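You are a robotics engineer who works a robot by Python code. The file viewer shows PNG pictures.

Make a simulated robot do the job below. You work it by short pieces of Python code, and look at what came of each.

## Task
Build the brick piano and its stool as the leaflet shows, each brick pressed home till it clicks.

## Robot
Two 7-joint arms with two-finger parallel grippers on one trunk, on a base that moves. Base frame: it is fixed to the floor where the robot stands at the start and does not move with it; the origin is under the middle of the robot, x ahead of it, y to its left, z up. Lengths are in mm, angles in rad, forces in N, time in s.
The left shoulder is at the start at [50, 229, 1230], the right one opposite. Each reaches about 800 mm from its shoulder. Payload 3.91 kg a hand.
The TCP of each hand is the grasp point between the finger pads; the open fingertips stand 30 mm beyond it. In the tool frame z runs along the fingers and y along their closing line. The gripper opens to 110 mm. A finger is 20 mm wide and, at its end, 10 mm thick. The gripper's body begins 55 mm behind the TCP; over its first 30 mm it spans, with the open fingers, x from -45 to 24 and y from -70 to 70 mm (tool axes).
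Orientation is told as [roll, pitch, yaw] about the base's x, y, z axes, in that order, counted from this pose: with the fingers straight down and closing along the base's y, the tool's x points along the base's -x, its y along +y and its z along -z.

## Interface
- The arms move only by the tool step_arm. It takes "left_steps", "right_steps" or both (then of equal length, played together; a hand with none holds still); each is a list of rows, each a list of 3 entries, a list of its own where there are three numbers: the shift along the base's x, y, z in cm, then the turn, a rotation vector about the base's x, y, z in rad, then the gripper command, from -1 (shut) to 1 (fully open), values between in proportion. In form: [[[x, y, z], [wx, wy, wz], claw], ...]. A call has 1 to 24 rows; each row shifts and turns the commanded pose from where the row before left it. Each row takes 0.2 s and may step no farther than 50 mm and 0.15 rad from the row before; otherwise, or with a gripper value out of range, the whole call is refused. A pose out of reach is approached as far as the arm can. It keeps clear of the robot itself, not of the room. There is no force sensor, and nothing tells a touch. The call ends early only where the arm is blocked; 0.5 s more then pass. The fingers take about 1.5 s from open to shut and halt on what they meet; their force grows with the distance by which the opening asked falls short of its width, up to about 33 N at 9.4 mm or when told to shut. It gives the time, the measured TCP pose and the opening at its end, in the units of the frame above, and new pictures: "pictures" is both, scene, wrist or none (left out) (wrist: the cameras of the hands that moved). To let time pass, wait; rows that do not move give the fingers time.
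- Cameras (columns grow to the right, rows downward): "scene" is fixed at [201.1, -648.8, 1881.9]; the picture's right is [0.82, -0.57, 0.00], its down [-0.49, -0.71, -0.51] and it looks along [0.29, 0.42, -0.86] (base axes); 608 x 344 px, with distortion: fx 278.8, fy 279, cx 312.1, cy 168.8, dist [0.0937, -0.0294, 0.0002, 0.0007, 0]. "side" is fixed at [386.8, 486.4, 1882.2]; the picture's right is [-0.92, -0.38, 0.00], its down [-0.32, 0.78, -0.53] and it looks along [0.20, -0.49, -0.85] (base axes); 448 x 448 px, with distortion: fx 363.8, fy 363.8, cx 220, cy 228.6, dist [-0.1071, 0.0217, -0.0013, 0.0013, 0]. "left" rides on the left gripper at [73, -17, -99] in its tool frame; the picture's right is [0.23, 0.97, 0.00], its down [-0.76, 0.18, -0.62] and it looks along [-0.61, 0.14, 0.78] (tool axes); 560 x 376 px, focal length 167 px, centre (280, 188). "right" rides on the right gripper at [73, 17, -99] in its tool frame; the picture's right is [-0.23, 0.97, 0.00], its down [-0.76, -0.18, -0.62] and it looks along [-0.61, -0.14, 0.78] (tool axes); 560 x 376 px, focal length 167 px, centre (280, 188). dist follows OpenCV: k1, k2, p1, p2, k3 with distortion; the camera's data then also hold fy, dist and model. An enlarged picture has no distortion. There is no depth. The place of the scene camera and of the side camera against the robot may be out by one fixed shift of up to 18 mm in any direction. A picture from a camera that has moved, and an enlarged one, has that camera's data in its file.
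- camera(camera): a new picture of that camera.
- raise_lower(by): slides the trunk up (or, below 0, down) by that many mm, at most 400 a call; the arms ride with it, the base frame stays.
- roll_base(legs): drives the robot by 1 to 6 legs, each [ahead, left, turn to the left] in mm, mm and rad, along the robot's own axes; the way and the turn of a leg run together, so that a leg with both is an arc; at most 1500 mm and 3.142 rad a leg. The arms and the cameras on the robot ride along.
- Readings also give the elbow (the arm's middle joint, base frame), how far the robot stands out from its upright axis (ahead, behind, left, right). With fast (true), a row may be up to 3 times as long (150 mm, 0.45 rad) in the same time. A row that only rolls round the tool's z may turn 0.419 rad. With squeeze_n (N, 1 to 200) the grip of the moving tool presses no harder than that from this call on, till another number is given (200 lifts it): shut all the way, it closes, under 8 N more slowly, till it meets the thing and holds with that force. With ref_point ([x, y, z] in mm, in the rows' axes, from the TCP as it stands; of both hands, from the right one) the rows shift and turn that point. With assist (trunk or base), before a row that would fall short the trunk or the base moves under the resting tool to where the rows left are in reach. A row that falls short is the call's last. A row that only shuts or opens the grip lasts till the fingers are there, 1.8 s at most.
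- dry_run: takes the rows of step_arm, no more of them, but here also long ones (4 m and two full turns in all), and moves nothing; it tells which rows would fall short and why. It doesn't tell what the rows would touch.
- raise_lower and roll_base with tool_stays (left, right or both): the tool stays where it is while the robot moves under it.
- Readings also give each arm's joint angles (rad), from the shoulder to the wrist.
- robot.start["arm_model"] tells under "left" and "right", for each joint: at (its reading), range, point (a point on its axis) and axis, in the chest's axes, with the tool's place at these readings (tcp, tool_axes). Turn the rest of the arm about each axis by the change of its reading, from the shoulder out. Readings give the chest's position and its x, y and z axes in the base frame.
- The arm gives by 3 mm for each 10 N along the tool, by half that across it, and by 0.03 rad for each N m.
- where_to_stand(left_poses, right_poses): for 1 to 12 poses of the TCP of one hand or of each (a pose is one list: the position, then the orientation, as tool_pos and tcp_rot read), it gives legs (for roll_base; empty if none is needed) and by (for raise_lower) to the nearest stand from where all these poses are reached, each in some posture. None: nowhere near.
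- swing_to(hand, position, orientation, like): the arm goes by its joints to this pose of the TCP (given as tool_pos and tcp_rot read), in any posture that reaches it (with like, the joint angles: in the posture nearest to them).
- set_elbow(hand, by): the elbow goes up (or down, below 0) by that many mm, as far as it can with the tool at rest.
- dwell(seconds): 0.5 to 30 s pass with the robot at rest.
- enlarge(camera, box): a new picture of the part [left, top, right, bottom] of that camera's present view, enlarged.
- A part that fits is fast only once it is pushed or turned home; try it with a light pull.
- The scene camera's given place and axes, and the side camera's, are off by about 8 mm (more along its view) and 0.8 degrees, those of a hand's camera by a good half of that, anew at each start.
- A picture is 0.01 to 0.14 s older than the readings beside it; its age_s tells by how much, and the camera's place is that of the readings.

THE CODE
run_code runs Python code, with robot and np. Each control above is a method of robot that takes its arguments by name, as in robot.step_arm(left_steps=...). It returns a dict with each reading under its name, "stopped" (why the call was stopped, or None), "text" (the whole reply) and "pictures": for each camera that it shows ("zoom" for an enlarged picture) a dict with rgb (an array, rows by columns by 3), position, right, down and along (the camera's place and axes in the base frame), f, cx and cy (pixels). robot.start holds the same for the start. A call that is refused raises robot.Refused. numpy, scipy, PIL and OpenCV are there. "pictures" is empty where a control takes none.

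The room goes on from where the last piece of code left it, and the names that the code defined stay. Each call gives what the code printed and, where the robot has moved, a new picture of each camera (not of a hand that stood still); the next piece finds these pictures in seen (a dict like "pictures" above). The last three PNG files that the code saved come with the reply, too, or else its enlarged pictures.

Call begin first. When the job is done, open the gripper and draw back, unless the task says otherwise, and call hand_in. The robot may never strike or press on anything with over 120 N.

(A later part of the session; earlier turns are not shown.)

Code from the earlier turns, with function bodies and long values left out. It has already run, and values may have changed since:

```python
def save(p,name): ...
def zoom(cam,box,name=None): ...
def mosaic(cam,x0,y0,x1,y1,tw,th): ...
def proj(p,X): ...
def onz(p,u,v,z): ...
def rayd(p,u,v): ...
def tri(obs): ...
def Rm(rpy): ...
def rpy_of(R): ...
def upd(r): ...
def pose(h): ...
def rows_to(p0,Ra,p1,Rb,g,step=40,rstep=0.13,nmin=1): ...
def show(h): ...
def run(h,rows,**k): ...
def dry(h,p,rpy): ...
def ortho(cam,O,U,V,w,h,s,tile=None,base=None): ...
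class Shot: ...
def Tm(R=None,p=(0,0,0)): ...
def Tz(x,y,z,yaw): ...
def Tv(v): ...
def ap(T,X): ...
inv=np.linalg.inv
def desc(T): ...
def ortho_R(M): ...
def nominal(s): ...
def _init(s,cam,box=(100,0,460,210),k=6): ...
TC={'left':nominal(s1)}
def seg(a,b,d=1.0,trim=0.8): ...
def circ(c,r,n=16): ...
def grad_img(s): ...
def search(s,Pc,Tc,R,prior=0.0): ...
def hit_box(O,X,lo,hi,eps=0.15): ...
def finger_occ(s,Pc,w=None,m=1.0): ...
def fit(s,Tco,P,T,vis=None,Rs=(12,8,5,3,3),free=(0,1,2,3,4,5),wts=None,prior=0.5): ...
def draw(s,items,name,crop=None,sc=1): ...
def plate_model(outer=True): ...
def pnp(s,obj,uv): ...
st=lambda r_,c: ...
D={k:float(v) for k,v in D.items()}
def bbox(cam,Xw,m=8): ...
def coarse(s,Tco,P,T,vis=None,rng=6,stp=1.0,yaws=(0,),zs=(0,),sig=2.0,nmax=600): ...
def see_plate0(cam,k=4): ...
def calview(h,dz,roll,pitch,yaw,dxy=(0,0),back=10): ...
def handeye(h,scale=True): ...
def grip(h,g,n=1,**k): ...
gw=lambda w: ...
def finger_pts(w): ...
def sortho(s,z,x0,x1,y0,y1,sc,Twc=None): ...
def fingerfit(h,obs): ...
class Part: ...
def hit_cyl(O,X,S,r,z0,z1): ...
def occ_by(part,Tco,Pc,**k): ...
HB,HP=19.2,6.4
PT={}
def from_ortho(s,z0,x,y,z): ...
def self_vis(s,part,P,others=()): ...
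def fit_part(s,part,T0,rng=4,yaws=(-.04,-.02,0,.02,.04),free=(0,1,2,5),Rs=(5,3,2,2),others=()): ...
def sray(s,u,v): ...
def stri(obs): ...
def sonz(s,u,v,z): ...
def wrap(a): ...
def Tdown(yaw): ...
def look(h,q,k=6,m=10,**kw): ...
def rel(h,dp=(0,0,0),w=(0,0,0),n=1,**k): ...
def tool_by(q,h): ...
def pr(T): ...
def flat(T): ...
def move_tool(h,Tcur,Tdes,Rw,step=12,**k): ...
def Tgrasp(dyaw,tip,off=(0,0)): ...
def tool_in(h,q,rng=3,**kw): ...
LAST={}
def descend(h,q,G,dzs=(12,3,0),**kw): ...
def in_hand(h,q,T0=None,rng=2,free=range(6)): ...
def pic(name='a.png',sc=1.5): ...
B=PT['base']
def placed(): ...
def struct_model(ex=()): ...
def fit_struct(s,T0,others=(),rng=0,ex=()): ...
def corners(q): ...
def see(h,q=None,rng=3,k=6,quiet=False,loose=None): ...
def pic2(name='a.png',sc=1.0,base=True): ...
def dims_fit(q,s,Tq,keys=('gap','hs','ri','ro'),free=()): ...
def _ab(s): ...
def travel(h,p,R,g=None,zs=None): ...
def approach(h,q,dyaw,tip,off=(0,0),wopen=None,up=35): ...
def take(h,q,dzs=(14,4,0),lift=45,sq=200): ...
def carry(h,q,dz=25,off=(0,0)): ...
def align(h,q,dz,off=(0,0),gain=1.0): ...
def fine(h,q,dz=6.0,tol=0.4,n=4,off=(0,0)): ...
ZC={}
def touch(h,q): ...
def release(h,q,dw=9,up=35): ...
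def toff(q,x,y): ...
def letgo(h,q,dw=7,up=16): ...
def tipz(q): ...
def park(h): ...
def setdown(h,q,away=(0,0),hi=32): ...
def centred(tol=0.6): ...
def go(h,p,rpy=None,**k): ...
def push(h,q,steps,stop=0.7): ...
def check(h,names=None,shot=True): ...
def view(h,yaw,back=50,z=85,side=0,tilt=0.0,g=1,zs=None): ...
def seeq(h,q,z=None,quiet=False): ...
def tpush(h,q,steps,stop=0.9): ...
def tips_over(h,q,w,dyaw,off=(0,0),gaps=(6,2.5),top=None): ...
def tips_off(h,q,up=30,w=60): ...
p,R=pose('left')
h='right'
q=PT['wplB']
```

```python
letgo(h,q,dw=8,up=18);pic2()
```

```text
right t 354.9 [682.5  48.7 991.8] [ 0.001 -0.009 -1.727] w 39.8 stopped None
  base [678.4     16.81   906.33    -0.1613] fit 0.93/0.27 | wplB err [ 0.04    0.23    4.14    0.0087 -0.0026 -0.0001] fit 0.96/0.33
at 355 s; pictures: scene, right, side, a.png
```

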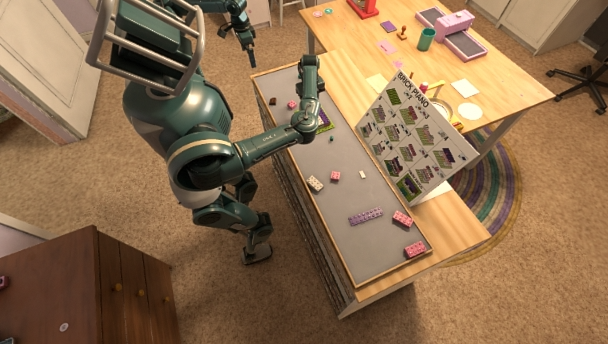

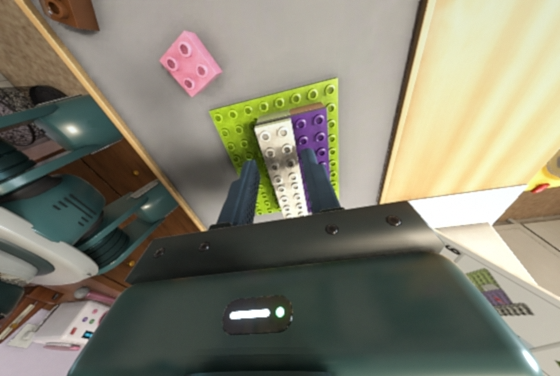

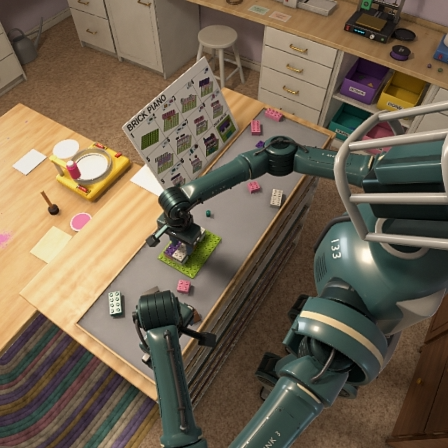

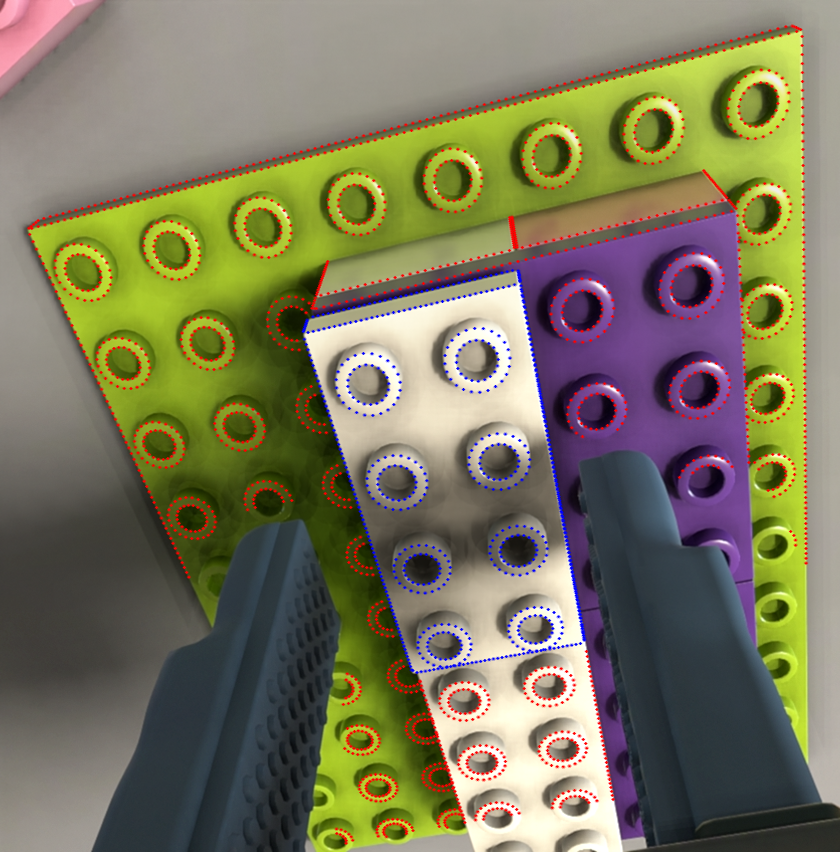

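```python
tips_over(h,q,8,-np.pi/2,off=(0.3,0))
tpush(h,q,[5,4,4,3,2,2,2,2],stop=1.2)
if tipz(q)<1.2:
    tpush(h,q,[3]);tips_off(h,q)
    view(h,0,back=60,z=75,zs=1020);check(h);save(LAST['s'].img,'a.png')
```

```text
base [678.45    16.77    -0.1614] 0.95 | wplB heights BL BR FL FR [3.98 4.76 3.99 4.77] fit 0.93 n 273 
  base [679.05    15.87    -0.1608] 0.94 | wplB heights BL BR FL FR [3.9  4.47 3.9  4.47] fit 0.88 n 245 tips 10.33 [ 0.76   31.12   83.23   -0.0045  0.0021 -1.5752]
  base [679.7     16.4     -0.1623] 0.94 | wplB heights BL BR FL FR [3.97 4.73 3.96 4.72] fit 0.95 n 211 tips 6.43 [ 0.56   32.93   79.33    0.0037 -0.0021 -1.5657]
  base [680.11   14.54   -0.162] 0.94 | wplB heights BL BR FL FR [3.63 4.24 3.72 4.33] fit 0.95 n 199 cmd 1.4  tips 4.21 [ 0.57 32.76] 7.5
  base [680.06    14.54    -0.1617] 0.94 | wplB heights BL BR FL FR [3.27 3.99 3.29 4.01] fit 0.95 n 200 cmd -2.6  tips 3.9 [ 0.5  32.83] 7.5
  base [678.75    16.24    -0.1622] 0.94 | wplB heights BL BR FL FR [2.98 3.87 2.99 3.88] fit 0.94 n 198 cmd -6.6  tips 3.62 [ 0.44 32.85] 7.5
  base [679.96    16.24    -0.1619] 0.94 | wplB heights BL BR FL FR [-0.01  0.92  0.13  1.06] fit 0.93 n 191 cmd -9.6  tips 0.72 [ 0.48 32.85] 7.5
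  base [679.96   16.18   -0.161] 0.95 | wplB heights BL BR FL FR [0.09 0.76 0.12 0.79] fit 0.95 n 193 cmd -12.6  tips 0.72 [ 0.43 32.81] 7.5
  base [679.91    16.11    -0.1602] 0.95 | wplB heights BL BR FL FR [ 0.06 -0.16 -0.03 -0.25] fit 0.96 n 590 
right t 367.7 [ 636.    22.7 1014.2] [-0.001 -0.001 -0.161] w 109.9 stopped None
  base [678.71    15.53   906.92    -0.1616] fit 0.95/0.31
   orange  heights BL BR FL FR [3.58 4.3  1.14 1.86] fit 0.98/0.36 n 82
   purA    heights BL BR FL FR [ 0.22  0.14  0.03 -0.05] fit 0.88/0.42 n 490
   purB    heights BL BR FL FR [-0.21 -0.15  0.21  0.27] fit 0.95/0.39 n 467
   wplA    heights BL BR FL FR [ 0.1   0.27 -0.03  0.15] fit 0.98/0.36 n 531
   wplB    heights BL BR FL FR [ 0.21  0.15 -0.05 -0.12] fit 0.97/0.41 n 494
at 368 s; pictures: scene, right, side, a.png
```

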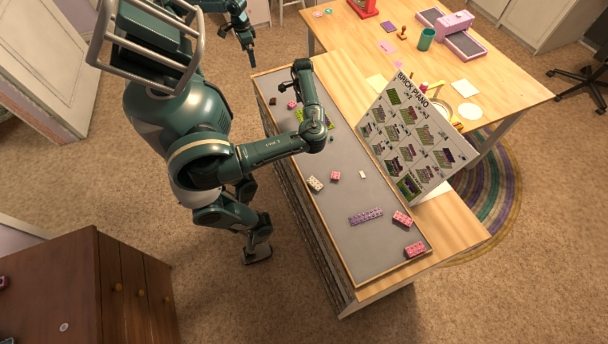

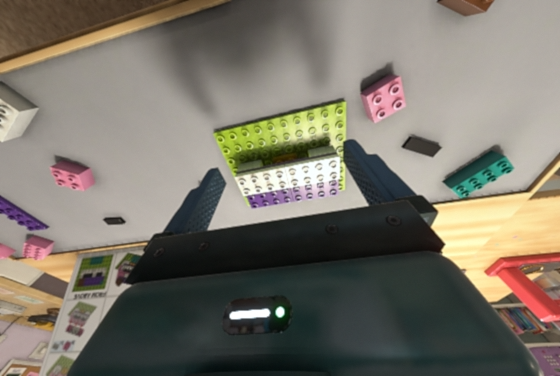

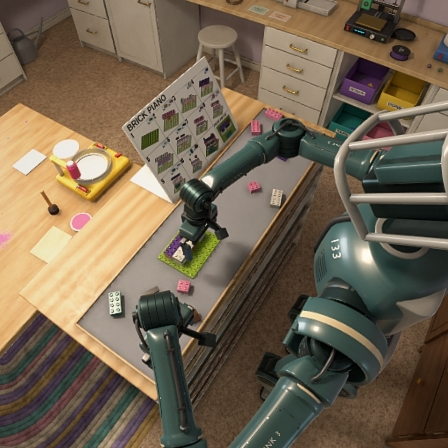

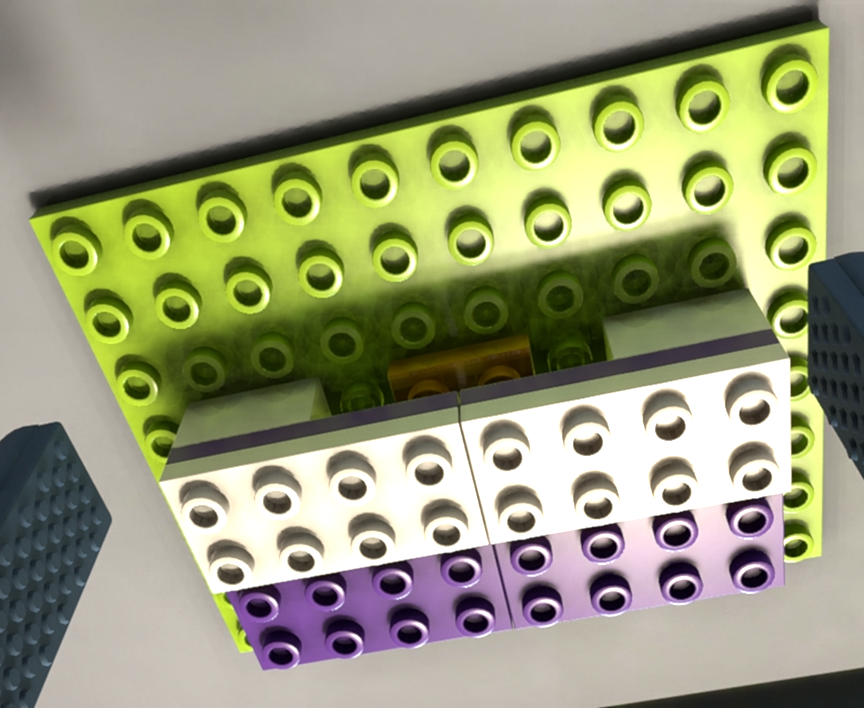

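```python
q=PT['tile2']
travel(h,[640,-325,1020],Rm([0,0,-0.35]),g=1)
s=Shot(h,(220,70,340,170),6);save(sortho(s,913.4,620,720,-380,-280,8),'a.png');s2=s
```

```text
right t 372.0 [ 641.7 -323.9 1019. ] [-0.001  0.003 -0.354] w 109.9 stopped None
at 372 s; pictures: scene, right, side, a.png
```

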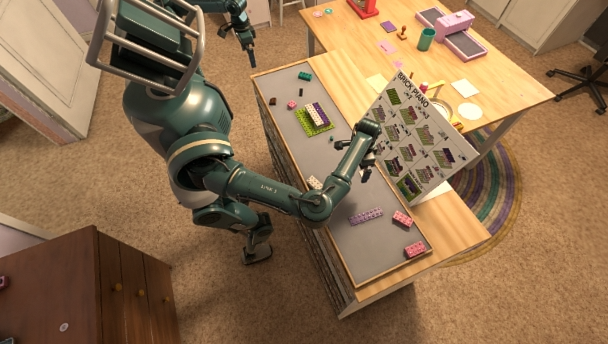

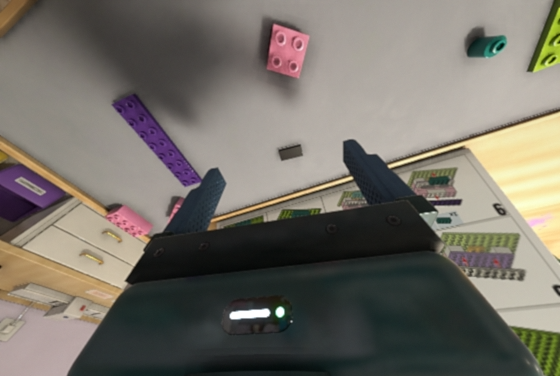

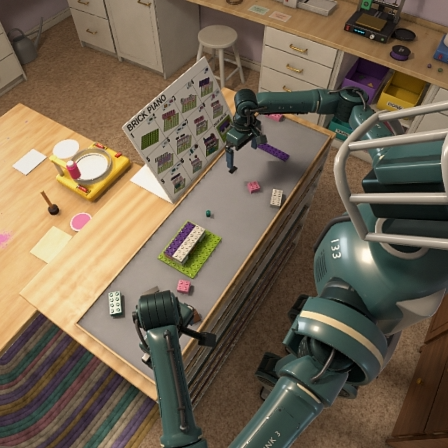

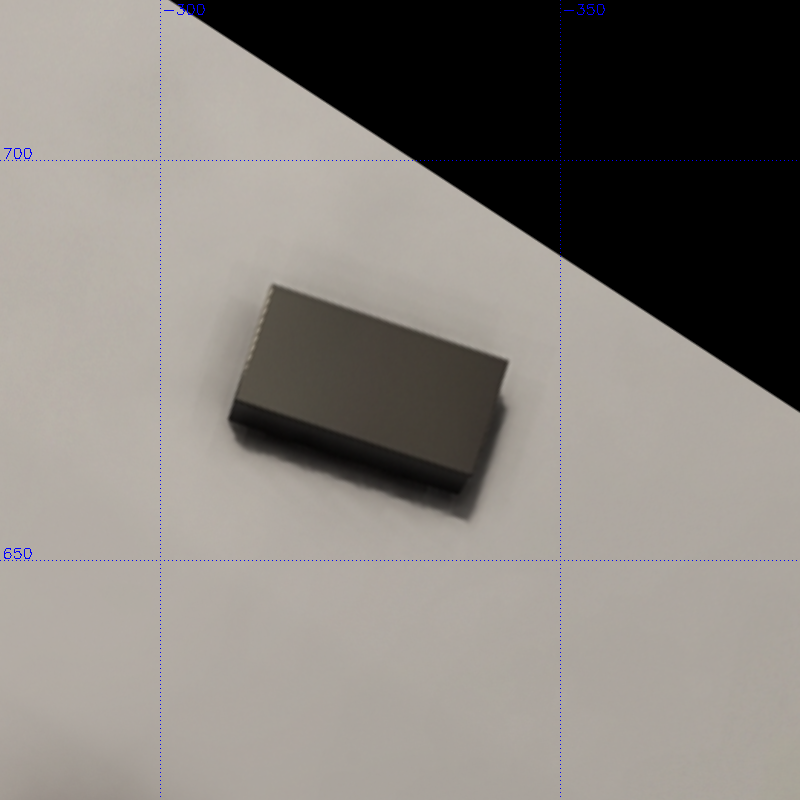

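```python
q.T=Tz(672.6,-326.5,907,-0.313);q.tgt=Tz(8,32,3*HP+HB,0)
approach(h,q,-np.pi/2,2.3,wopen=27)
Tqt=descend(h,q,q.G,(14,5,2,0));pic(sc=2.5)
```

```text
right t 377.0 [ 672.2 -324.3  974.7] [ 0.    -0.006 -1.878] w 26.8 stopped None
   tile2 world [ 672.63   -327.52    905.97     -0.3153] tool in part [-1.28    2.87   38.83   -0.     -0.004  -1.5627] fit 0.77 0.6
   tile2 world [ 672.63   -327.5     905.98     -0.3147] tool in part [-1.27    2.85   38.82    0.     -0.004  -1.5633] fit 0.79 0.61
   tile2 world [ 671.87   -326.79    906.05     -0.3092] tool in part [ 0.28   -0.45   16.95    0.005   0.005  -1.5748] fit 0.92 0.6
   tile2 world [ 672.1    -327.73    904.15     -0.3118] tool in part [ 0.04    0.88    7.15    0.001  -0.005  -1.5742] fit 0.94 0.38
   tile2 world [ 671.38   -328.02    903.85     -0.3118] tool in part [ 0.26   -0.42    4.45   -0.003   0.007  -1.5652] fit 0.91 0.41
   tile2 world [ 671.6    -328.13    904.44     -0.3149] tool in part [-0.13    0.09    3.46    0.004  -0.003  -1.5701] fit 0.9 0.4
at 380 s; pictures: scene, right, side, a.png
```

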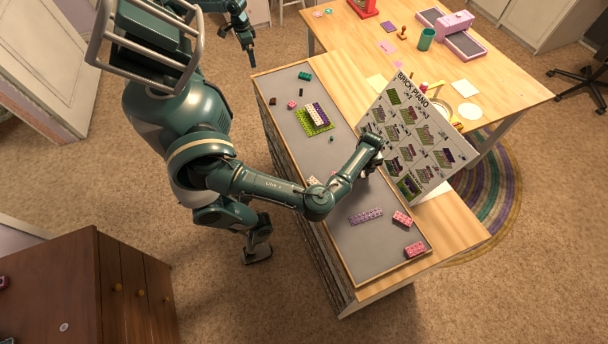

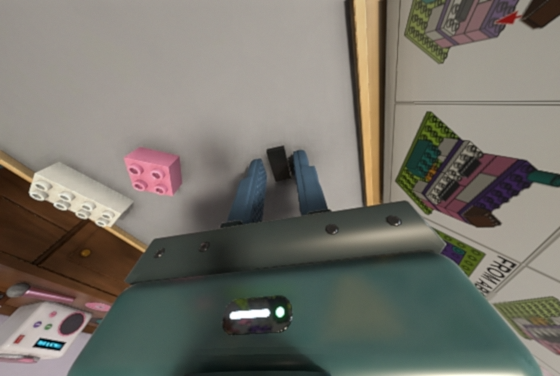

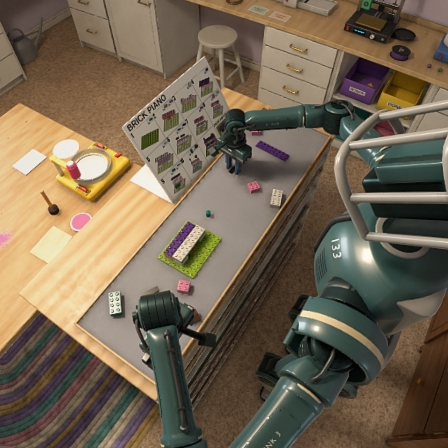

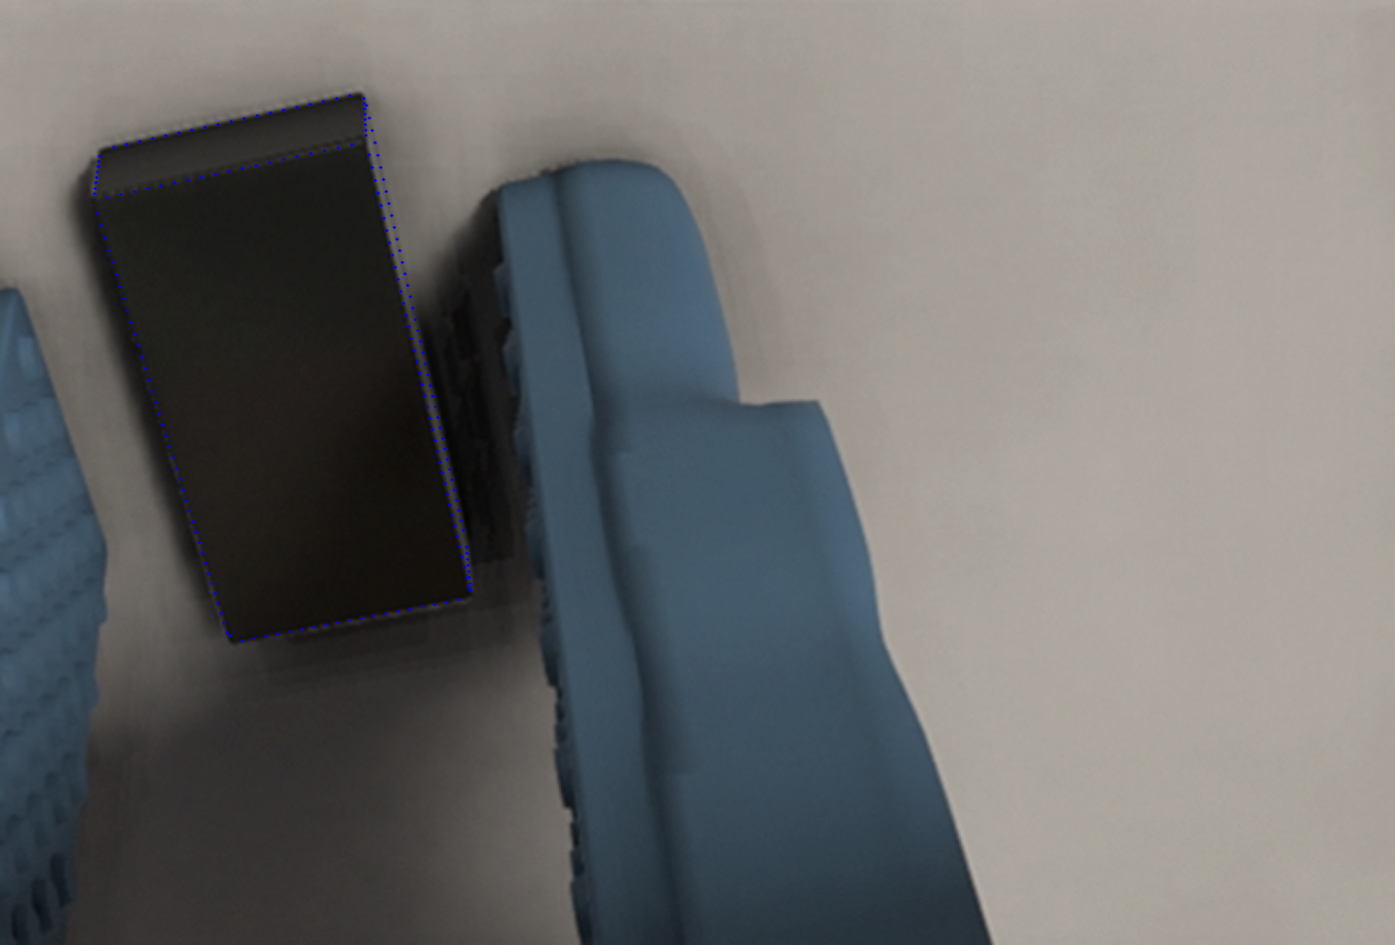

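```python
def mat_z(h,refs):
    zs=[]
    for n in refs:
        s,T1,info=look(h,PT[n],m=5,rng=3);zs.append((s.Twt@TC[h]@T1)[2,3])
    return float(np.mean(zs))
def tile_in(h,q,refs):
    z=mat_z(h,refs);q.T[2,3]=z
    return tool_in(h,q,free=(0,1,5))[0]
Tqt=tile_in(h,q,['p2B','wbrick']);pic(sc=2.5);show(h)
dims_fit(q,LAST['s'],LAST['T'],keys=('gap',),free=(0,1,5))
```

```text
p2B [ 578.01  -275.02   906.05     0.       0.      -0.818] 0.91 0.4 435
   wbrick [ 492.41   -257.59    906.06      0.        0.        0.1674] 0.74 0.6 580
   tile2 world [ 672.1    -327.06    906.05     -0.3136] tool in part [-0.28   -1.07    1.85    0.004  -0.003  -1.5714] fit 0.87 0.43
right t 379.8 [ 671.5 -328.   937.9] [ 0.004 -0.003 -1.885] w 26.8 stopped None
numpy/_core/fromnumeric.py:3860: RuntimeWarning: Mean of empty slice.
  return _methods._mean(a, axis=axis, dtype=dtype,
numpy/_core/_methods.py:144: RuntimeWarning: invalid value encountered in scalar divide
  ret = ret.dtype.type(ret / rcount)
{'gap': np.float64(0.28)} [ 0.09 -0.22  0.04] [np.float64(0.52), np.float64(nan), np.float64(nan), np.float64(0.5), np.float64(0.72)]
at 380 s; pictures: a.png
```

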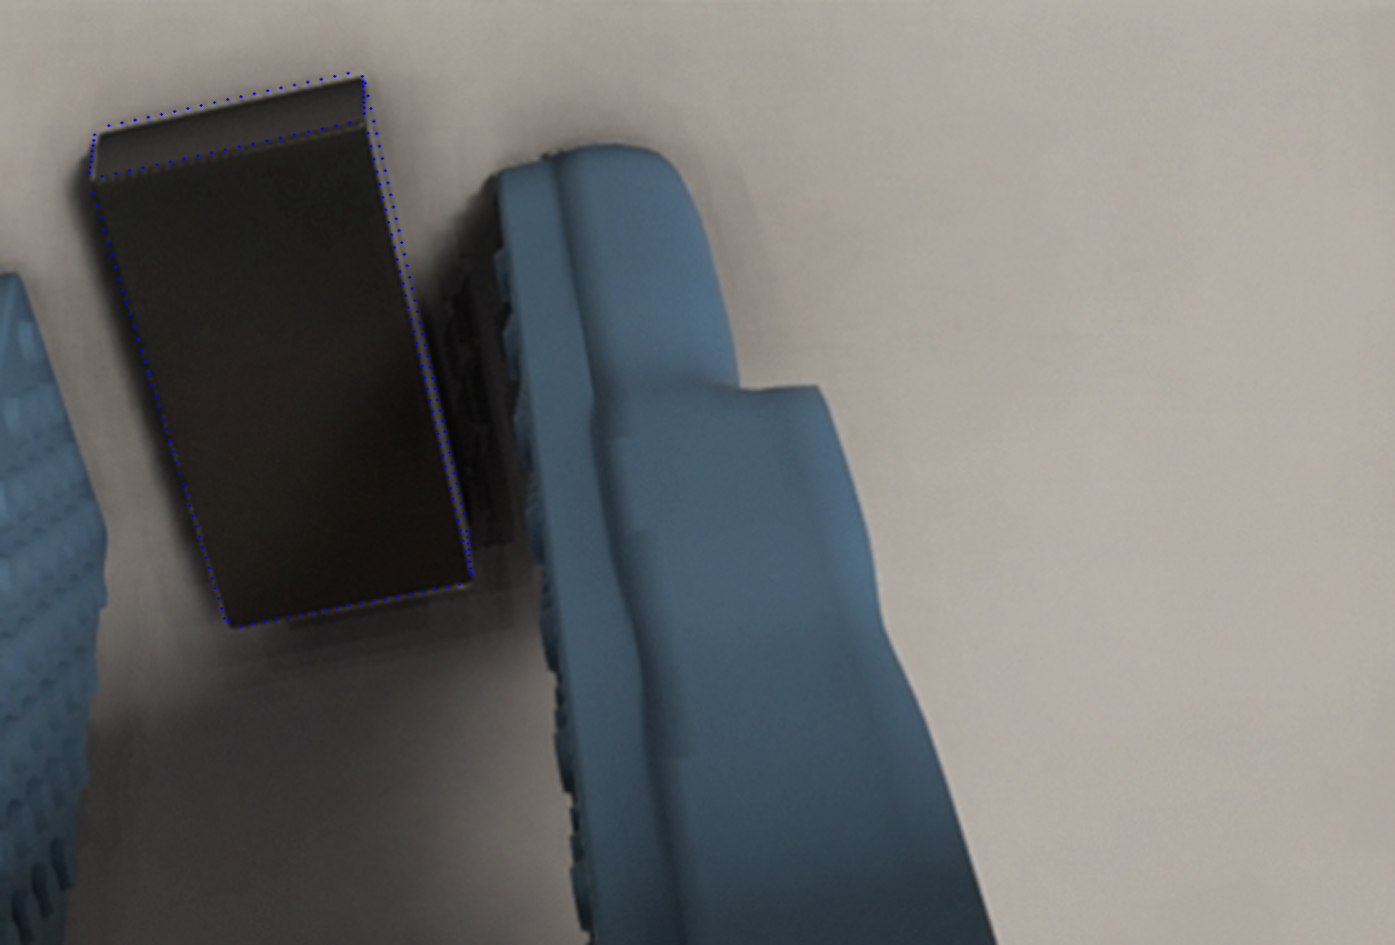

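```python
def _ab(s):
    g=D['gap']+(0.1 if s.name=='base' else 0.13 if s.kind=='tile' else 0);return s.nx*8-g,s.ny*8-g
Part.ab=_ab
_fit_part=fit_part
def fit_part(s,part,T0,**k):
    if getattr(part,'free',None) is not None and len(list(k.get('free',())))==6: k['free']=part.free
    return _fit_part(s,part,T0,**k)
Tqt=tile_in(h,q,['p2B'])
q.free=(0,1,5)
grip(h,-1,2);show(h)
d=pr(Tqt);q.Ttq=inv(Tm(Rm([0,d[4]*0,-np.pi/2]),[0,d[1],d[2]]))
in_hand(h,q);pic('a.png',2.5)
rel(h,(0,0,8),n=2);rel(h,(0,0,30),n=3);in_hand(h,q);pic('b.png',2.5)
```

```text
p2B [ 578.     -275.02    906.05      0.        0.       -0.8179] 0.91 0.4 435
   tile2 world [ 672.12   -327.32    906.05     -0.3148] tool in part [-0.38   -0.84    1.85    0.004  -0.003  -1.5702] fit 0.92 0.35
right t 380.5 [ 671.5 -328.1  937. ] [ 0.002 -0.003 -1.885] w 14.4 stopped None
  held tile2 tool in part [ 0.3    -0.67    1.85    0.      0.     -1.5554] w 14.4 fit 0.89 0.41
  held tile2 tool in part [ 0.37   -0.69    1.85    0.      0.     -1.5527] w 14.4 fit 0.99 0.44
at 382 s; pictures: scene, right, side, a.png, b.png
```

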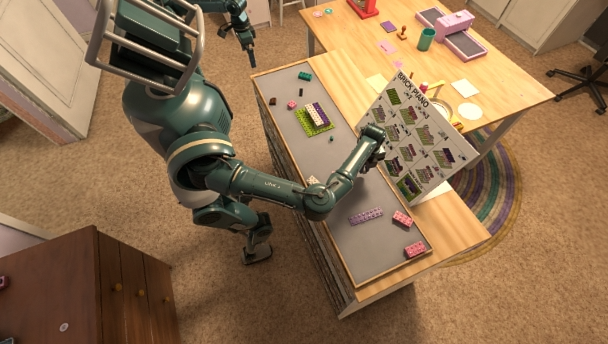

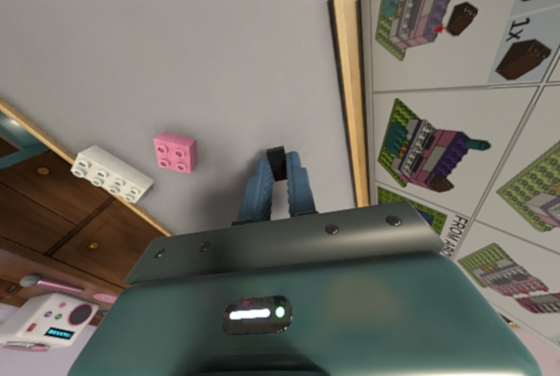

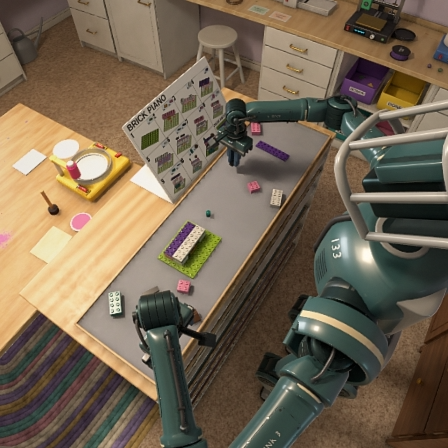

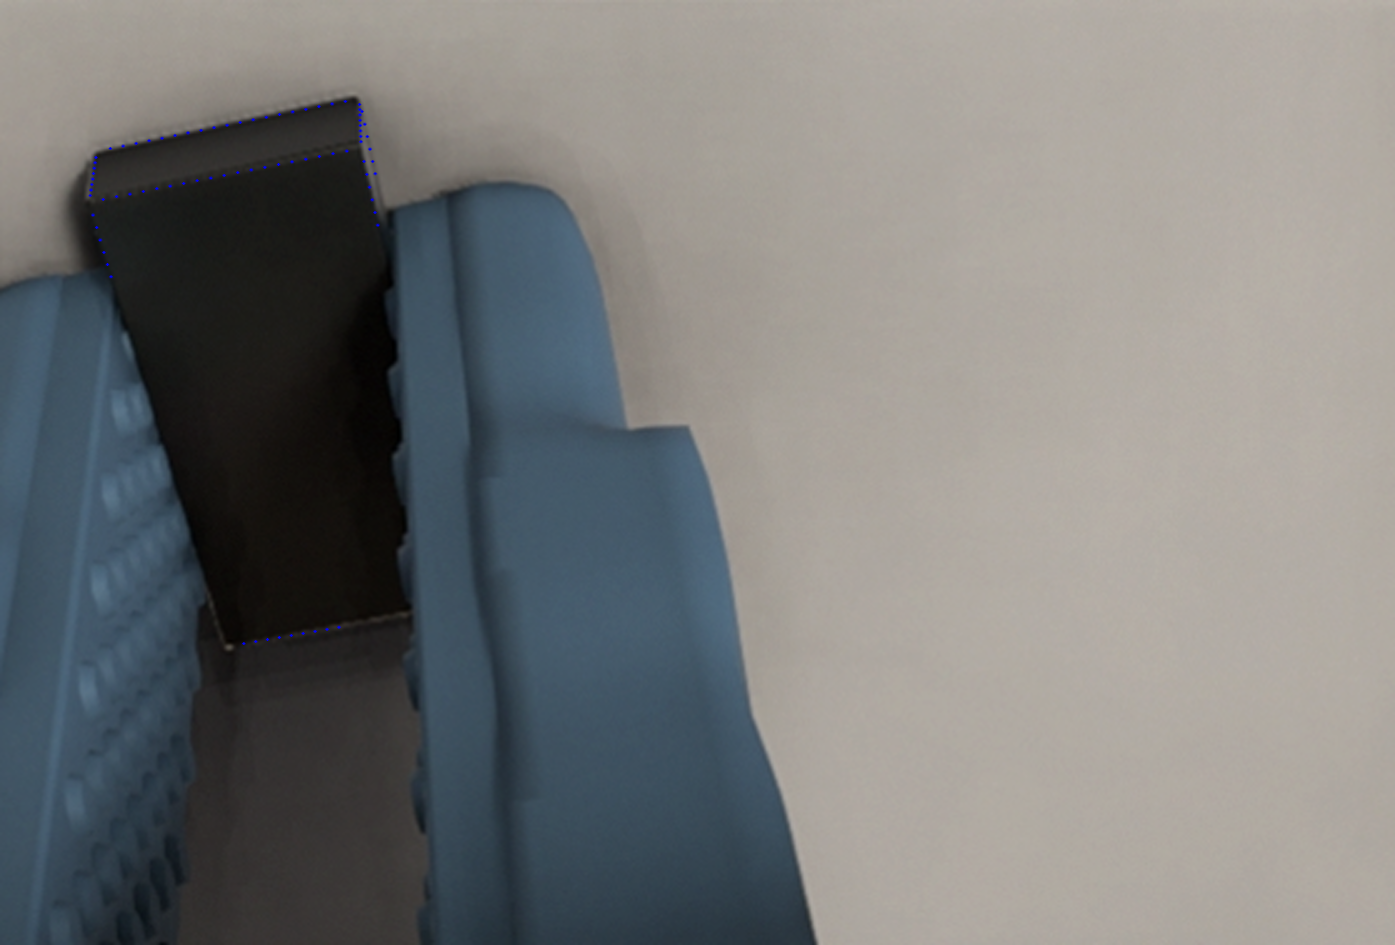

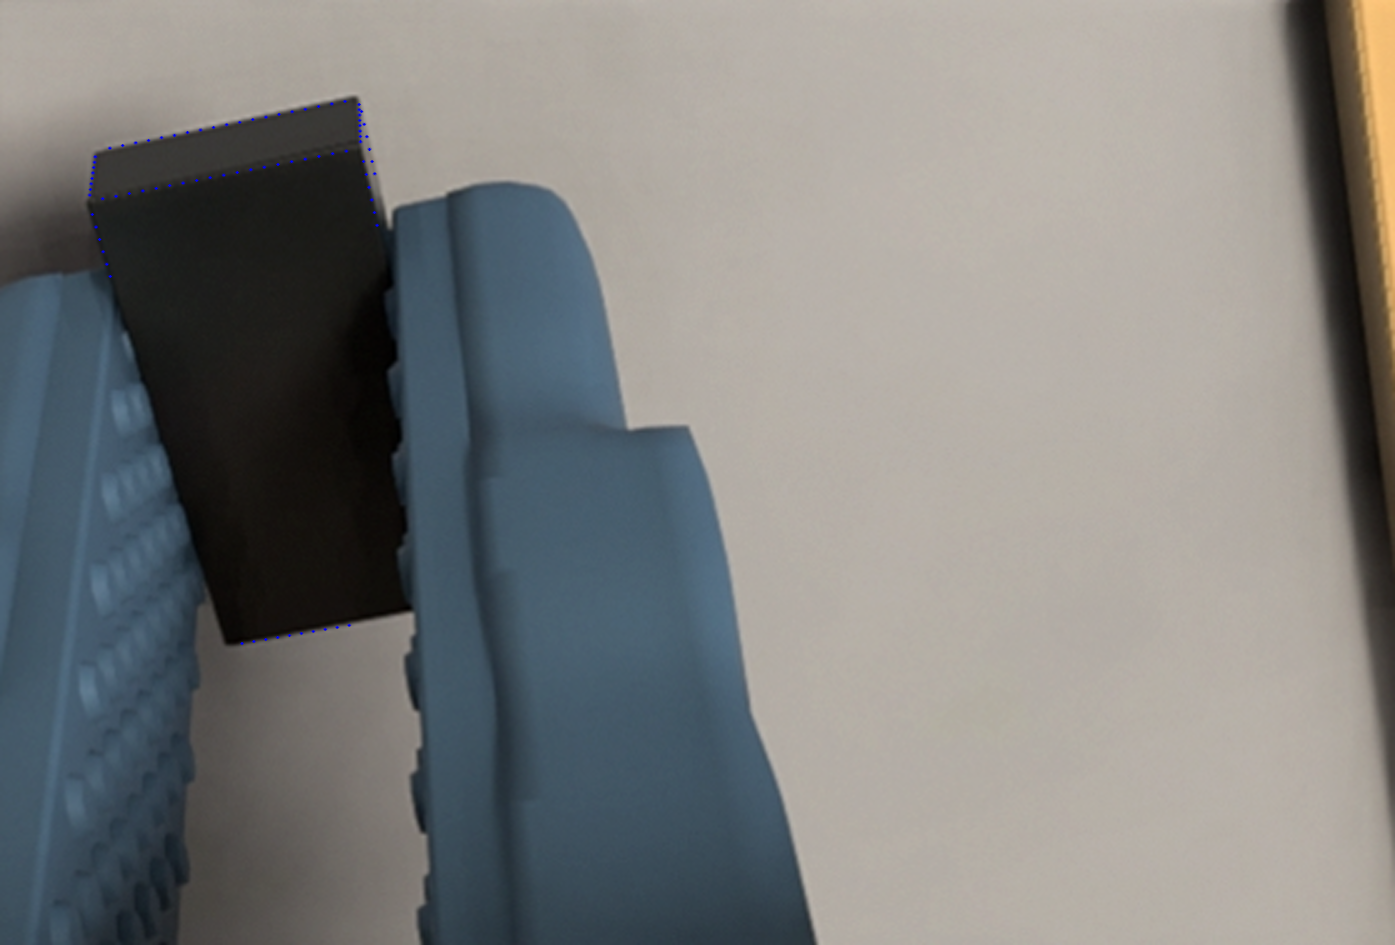

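```python
q.Ttq=inv(Tm(Rm([0,0,-np.pi/2]),[0.05,-0.69,31.85]));q.free=(0,1)
setdown(h,q,(0,0),hi=24);print(pr(inv(q.Ttq)));pic2()
```

```text
right t 386.6 [ 692.7   44.2 1001.6] [ 0.002  0.001 -1.727] w 14.4 stopped None
  base [680.11    15.46   906.91    -0.1621] fit 0.95/0.27 | tile2 err [-0.1    -0.39   24.29   -0.003   0.0009  0.0059] fit 0.87/0.42 tip 1.85 w 14.4
  base [679.35    15.59   907.07    -0.1611] fit 0.94/0.29 | tile2 err [-0.2     0.03   13.46   -0.0032  0.0006 -0.0031] fit 0.83/0.47 tip 1.85 w 14.4
  base [679.45    16.26   907.48    -0.1611] fit 0.93/0.28 | tile2 err [-0.23   -0.02    9.55   -0.003   0.0002 -0.0031] fit 0.88/0.62 tip 1.85 w 14.4
  base [678.31    16.2    906.37    -0.1622] fit 0.94/0.27 | tile2 err [-0.36    0.53    5.64    0.0051 -0.0038  0.006 ] fit 0.86/0.47 tip 1.85 w 14.4
  base [678.48   15.02  906.35   -0.163] fit 0.95/0.27 | tile2 err [ 1.16   -0.05    5.48   -0.0028  0.0004 -0.0033] fit 0.86/0.38 tip 1.85 w 14.4
  base [679.29    15.02   907.33    -0.1613] fit 0.94/0.28 | tile2 err [-0.7    -0.07    6.61   -0.0029 -0.0004 -0.0029] fit 0.82/0.48 tip 1.85 w 14.4
  base [679.62    16.66   905.61    -0.1618] fit 0.94/0.27 | tile2 err [ 1.3    -0.1     5.6     0.0008  0.008   0.0046] fit 0.86/0.33 tip 1.85 w 14.4
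cmd 2.0   base [681.      16.59   907.26    -0.1606] fit 0.94/0.28 | tile2 err [1.11   0.03   3.47   0.0011 0.0073 0.0054] fit 0.86/0.36 tip 1.85 w 14.4
cmd 0.0   base [680.98    16.62   907.16    -0.1608] fit 0.95/0.27 | tile2 err [1.1    0.02   3.46   0.0005 0.0066 0.0056] fit 0.87/0.38 tip 1.85 w 14.4
[-0.32   -0.95   31.85    0.      0.     -1.5708]
at 391 s; pictures: scene, right, side, a.png
```

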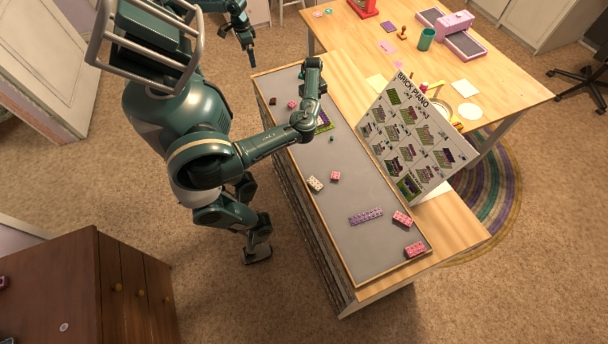

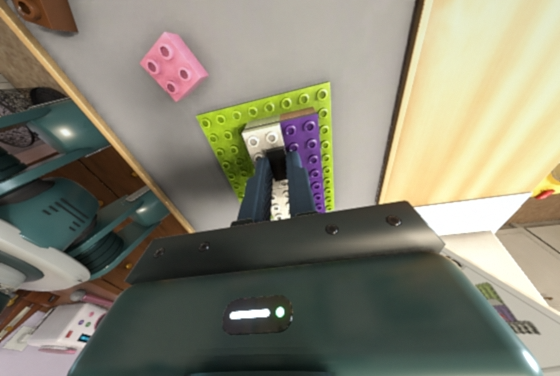

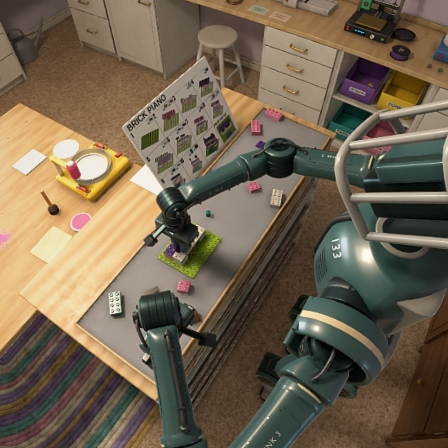

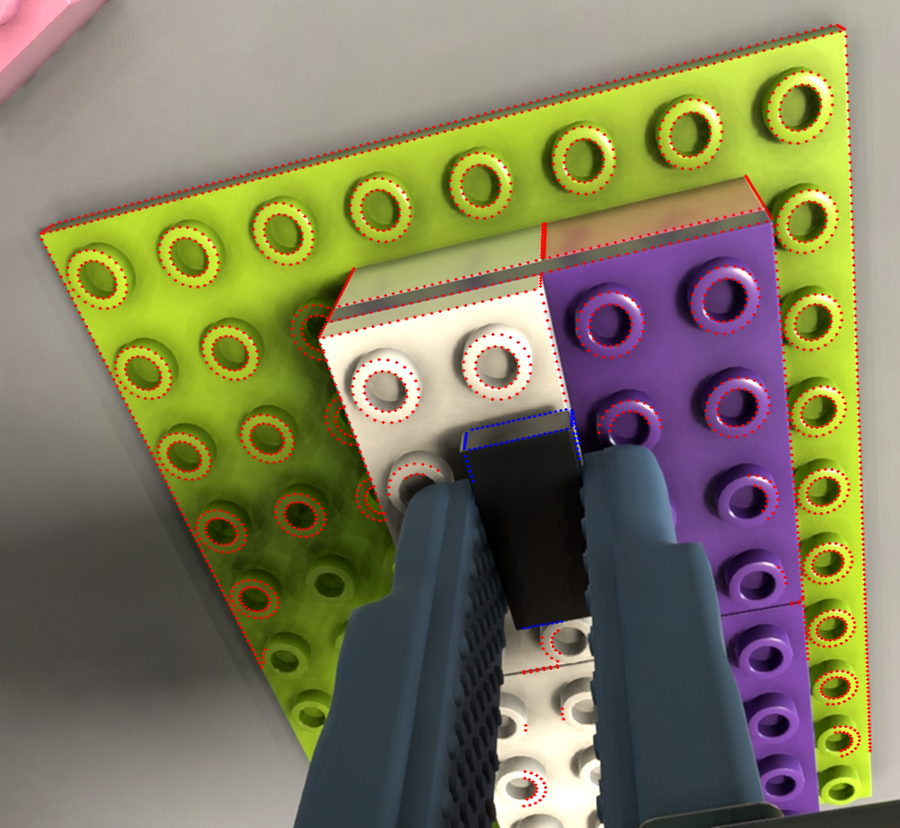

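```python
def fit_part(s,part,T0,**k):
    if getattr(part,'free',None) is not None and len(list(k.get('free',())))==6: k['free']=part.free;k['rng']=0
    return _fit_part(s,part,T0,**k)
q.Ttq=inv(Tm(Rm([0,0,-np.pi/2]),[0.05,-0.8,31.85]));q.free=(1,)
see(h,q)
rel(h,(0,0,4.0),n=2);ZC[h]+=4.0;see(h,q)
d=desc(LAST['E']);rel(h,B.T[:3,:3]@np.array([-d[0],-d[1],0])*0.8);see(h,q)
```

```text
base [680.98    16.62   907.16    -0.1608] fit 0.94/0.27 | tile2 err [0.73   0.01   3.46   0.0005 0.0066 0.0055] fit 0.78/0.49 tip 1.85 w 14.4
  base [680.55    16.34   906.89    -0.1615] fit 0.94/0.27 | tile2 err [-0.36    0.61    4.24    0.0009  0.007   0.0063] fit 0.78/0.48 tip 1.85 w 14.4
  base [679.31    15.88   906.39    -0.1623] fit 0.94/0.28 | tile2 err [ 0.6    -0.08    4.34    0.0008  0.0074  0.0051] fit 0.78/0.47 tip 1.85 w 14.4
at 392 s; pictures: scene, side, 2849_zoom.png, 2850_zoom.png, 2851_zoom.png
```

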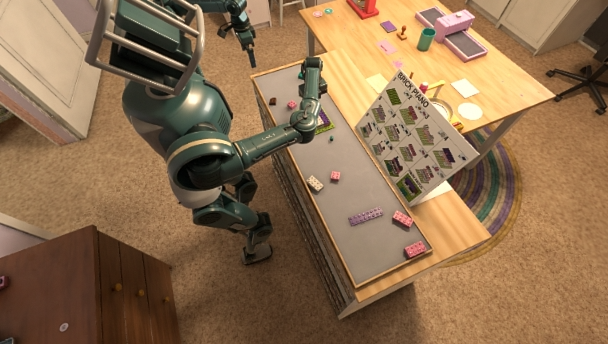

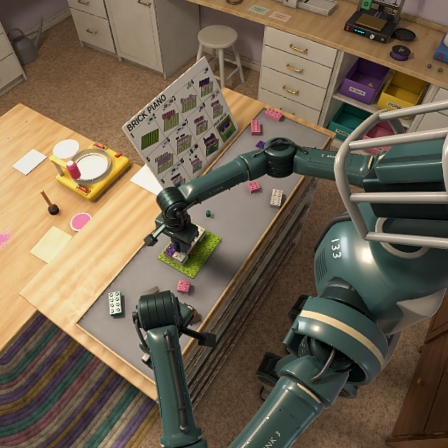

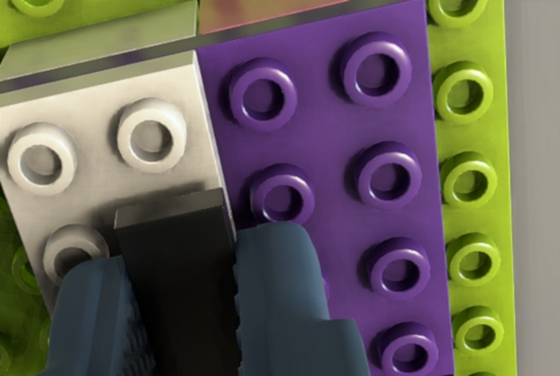

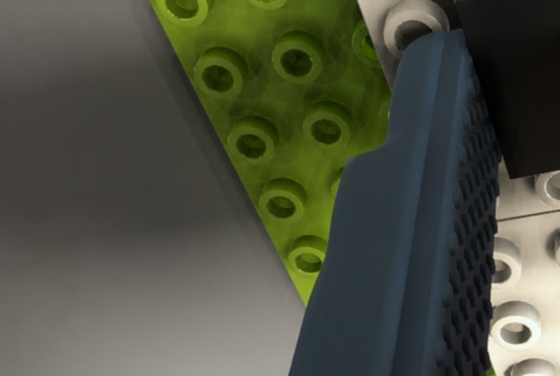

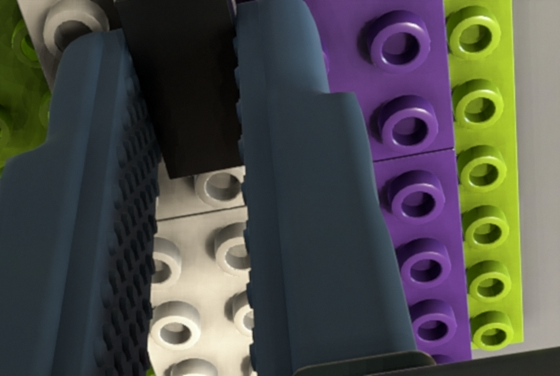

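```python
ex=B.T[:3,0]
rel(h,-1.1*ex);rel(h,0.5*ex);see(h,q)
rel(h,(0,0,-1.5));ZC[h]-=1.5;see(h,q)
d=desc(LAST['E'])
if np.hypot(d[0],d[1])<0.65:
    q.free=(0,1,5);letgo(h,q,dw=6,up=14)
pic2()
```

```text
base [679.26    15.48   906.99    -0.1608] fit 0.94/0.27 | tile2 err [-0.89   -0.23    4.64    0.0008  0.0075  0.0056] fit 0.78/0.39 tip 1.85 w 14.4
  base [680.56    15.63   906.5     -0.1606] fit 0.94/0.27 | tile2 err [-0.15   -0.47    3.43    0.0011  0.0073  0.0054] fit 0.77/0.51 tip 1.85 w 14.4
right t 396.1 [691.3  45.2 993.8] [-0.002  0.011 -1.726] w 21.9 stopped None
  base [678.54    16.81   906.56    -0.1604] fit 0.94/0.28 | tile2 err [-0.07   -0.02    3.43    0.001   0.0073  0.0024] fit 0.95/0.33
at 396 s; pictures: scene, right, side, a.png
```

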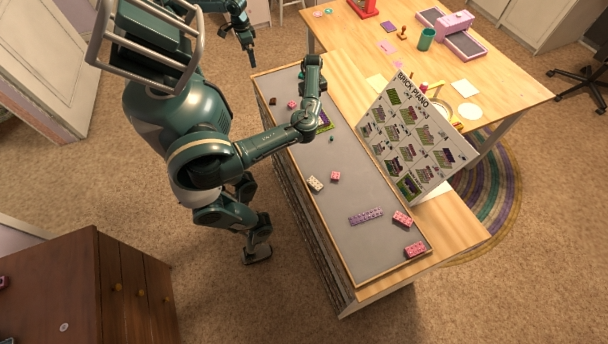

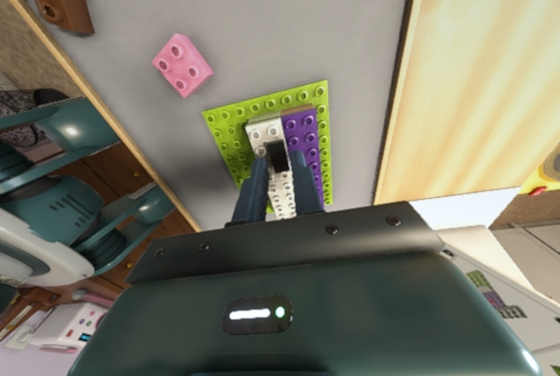

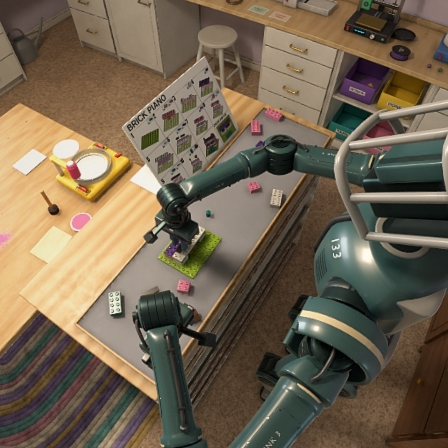

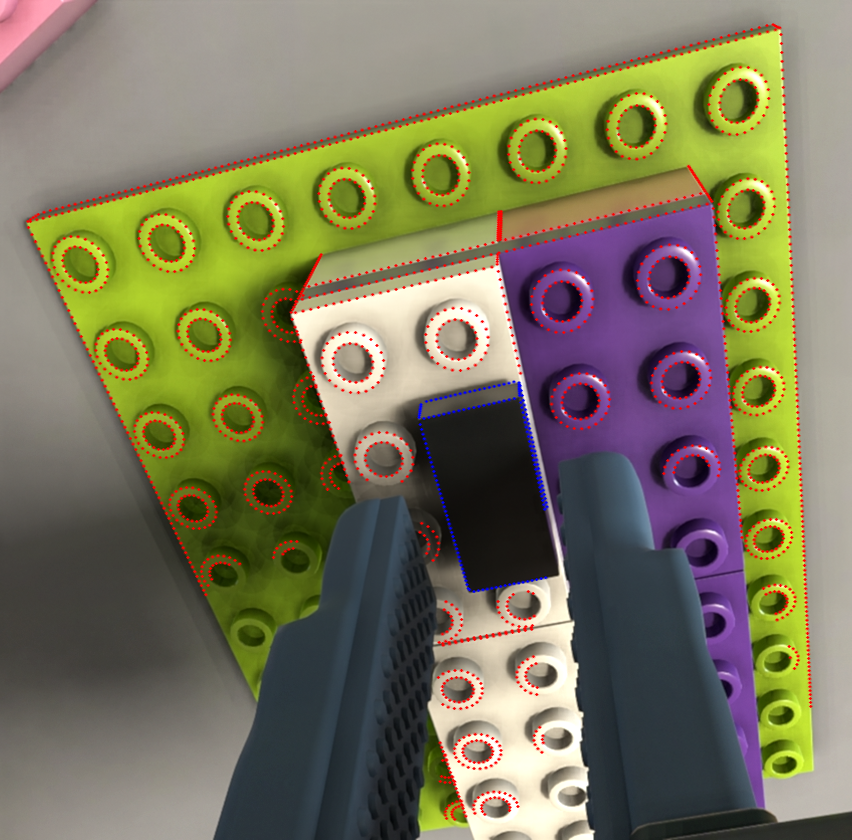

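```python
tips_over(h,q,0,-np.pi/2)
tpush(h,q,[4,3,2,2,2,2],stop=1.2)
assert tipz(q)<1.2
tpush(h,q,[3]);tips_off(h,q);pic2('b.png',base=False)
park(h)
h='left';q=PT['tile3'];q.tgt=Tz(8,-24,3*HP+HB,0)
approach(h,q,-np.pi/2,2.0,wopen=27,up=20)
for dz in (8,3,0):
    Tqt=tile_in(h,q,['p2A','teal']);move_tool(h,Tqt,Tm(p=(0,0,dz))@q.G,q.T[:3,:3])
Tqt=tile_in(h,q,['p2A','teal']);pic(sc=2)
```

```text
base [678.67    16.85    -0.1606] 0.95 | tile2 heights BL BR FL FR [ 5.17 10.18 11.56  6.55] fit 0.85 n 61 
  base [679.07    15.85    -0.1621] 0.95 | tile2 heights BL BR FL FR [ 4.96  9.56 10.81  6.21] fit 0.84 n 61 tips 14.98 [ 7.81   31.52   89.78    0.0008 -0.0025 -1.5729]
  base [679.32    16.3     -0.1611] 0.94 | tile2 heights BL BR FL FR [ 4.96  9.46 10.66  6.16] fit 0.83 n 53 tips 10.2 [ 7.76   31.74   85.      0.0007 -0.0025 -1.5739]
  base [678.92    15.16    -0.1612] 0.95 | tile2 heights BL BR FL FR [ 6.51 13.67 15.01  7.85] fit 0.81 n 47 cmd 6.2  tips 5.97 [ 7.71 31.83] 0.0
  base [680.31   16.02   -0.161] 0.94 | tile2 heights BL BR FL FR [18.68  8.51  9.88 20.05] fit 0.86 n 42 cmd 3.2  tips 4.28 [ 8.29 32.55] 0.0
  base [679.31    16.46    -0.1611] 0.94 | tile2 heights BL BR FL FR [ 5.41 13.03  6.59 14.21] fit 0.79 n 43 cmd 1.2  tips 3.25 [ 8.22 32.52] 0.0
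  base [679.38    15.65    -0.1612] 0.94 | tile2 heights BL BR FL FR [1.58 5.14 6.07 2.52] fit 0.93 n 42 cmd -0.8  tips 2.01 [ 8.25 32.53] 0.0
  base [678.71    16.84    -0.1612] 0.94 | tile2 heights BL BR FL FR [ 2.69 12.25 13.68  4.12] fit 0.98 n 44 cmd -2.8  tips 1.02 [ 8.23 32.53] 0.0
  base [678.47    16.74    -0.1601] 0.94 | tile2 heights BL BR FL FR [-1.45 -3.31 -0.86 -2.72] fit 0.95 n 39 cmd -5.8  tips 0.97 [ 8.18 32.51] 0.0
  base [678.39    17.1     -0.1617] 0.93 | tile2 heights BL BR FL FR [-0.51 -0.41  0.08  0.18] fit 0.82 n 138 
right t 409.7 [ 451.3 -330.  1110.6] [-0.006  0.007 -0.17 ] w 60.1 stopped None
left t 415.4 [723.6 186.7 959.2] [ 0.007  0.006 -2.234] w 27.3 stopped None
   tile3 world [723.8    189.25   908.7     -0.6599] tool in part [ 1.41   -2.14   20.6     0.007   0.006  -1.5741] fit 0.77 0.41
Traceback (most recent call last):
  File "code21", line 22, in look
    T1,info=fit_part(s,q,inv(Twc)@q.T,**kw)
            ~~~~~~~~^^^^^^^^^^^^^^^^^^^^^^^
  File "code63", line 3, in fit_part
    return _fit_part(s,part,T0,**k)
  File "code19", line 68, in fit_part
    if rng: T0,_=coarse(s,T0,P,T,vis,rng=rng,stp=0.6,yaws=yaws,sig=1.5)
                 ~~~~~~^^^^^^^^^^^^^^^^^^^^^^^^^^^^^^^^^^^^^^^^^^^^^^^^
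  File "code12", line 16, in coarse
    a=cv2.remap(gx,q[...,0],q[...,1],cv2.INTER_LINEAR);b=cv2.remap(gy,q[...,0],q[...,1],cv2.INTER_LINEAR)
cv2.error: OpenCV(4.12.0) /io/opencv/modules/imgproc/src/imgwarp.cpp:1703: error: (-215:Assertion failed) !_map1.empty() in function 'remap'
at 416 s; pictures: scene, right, left, side, b.png
```

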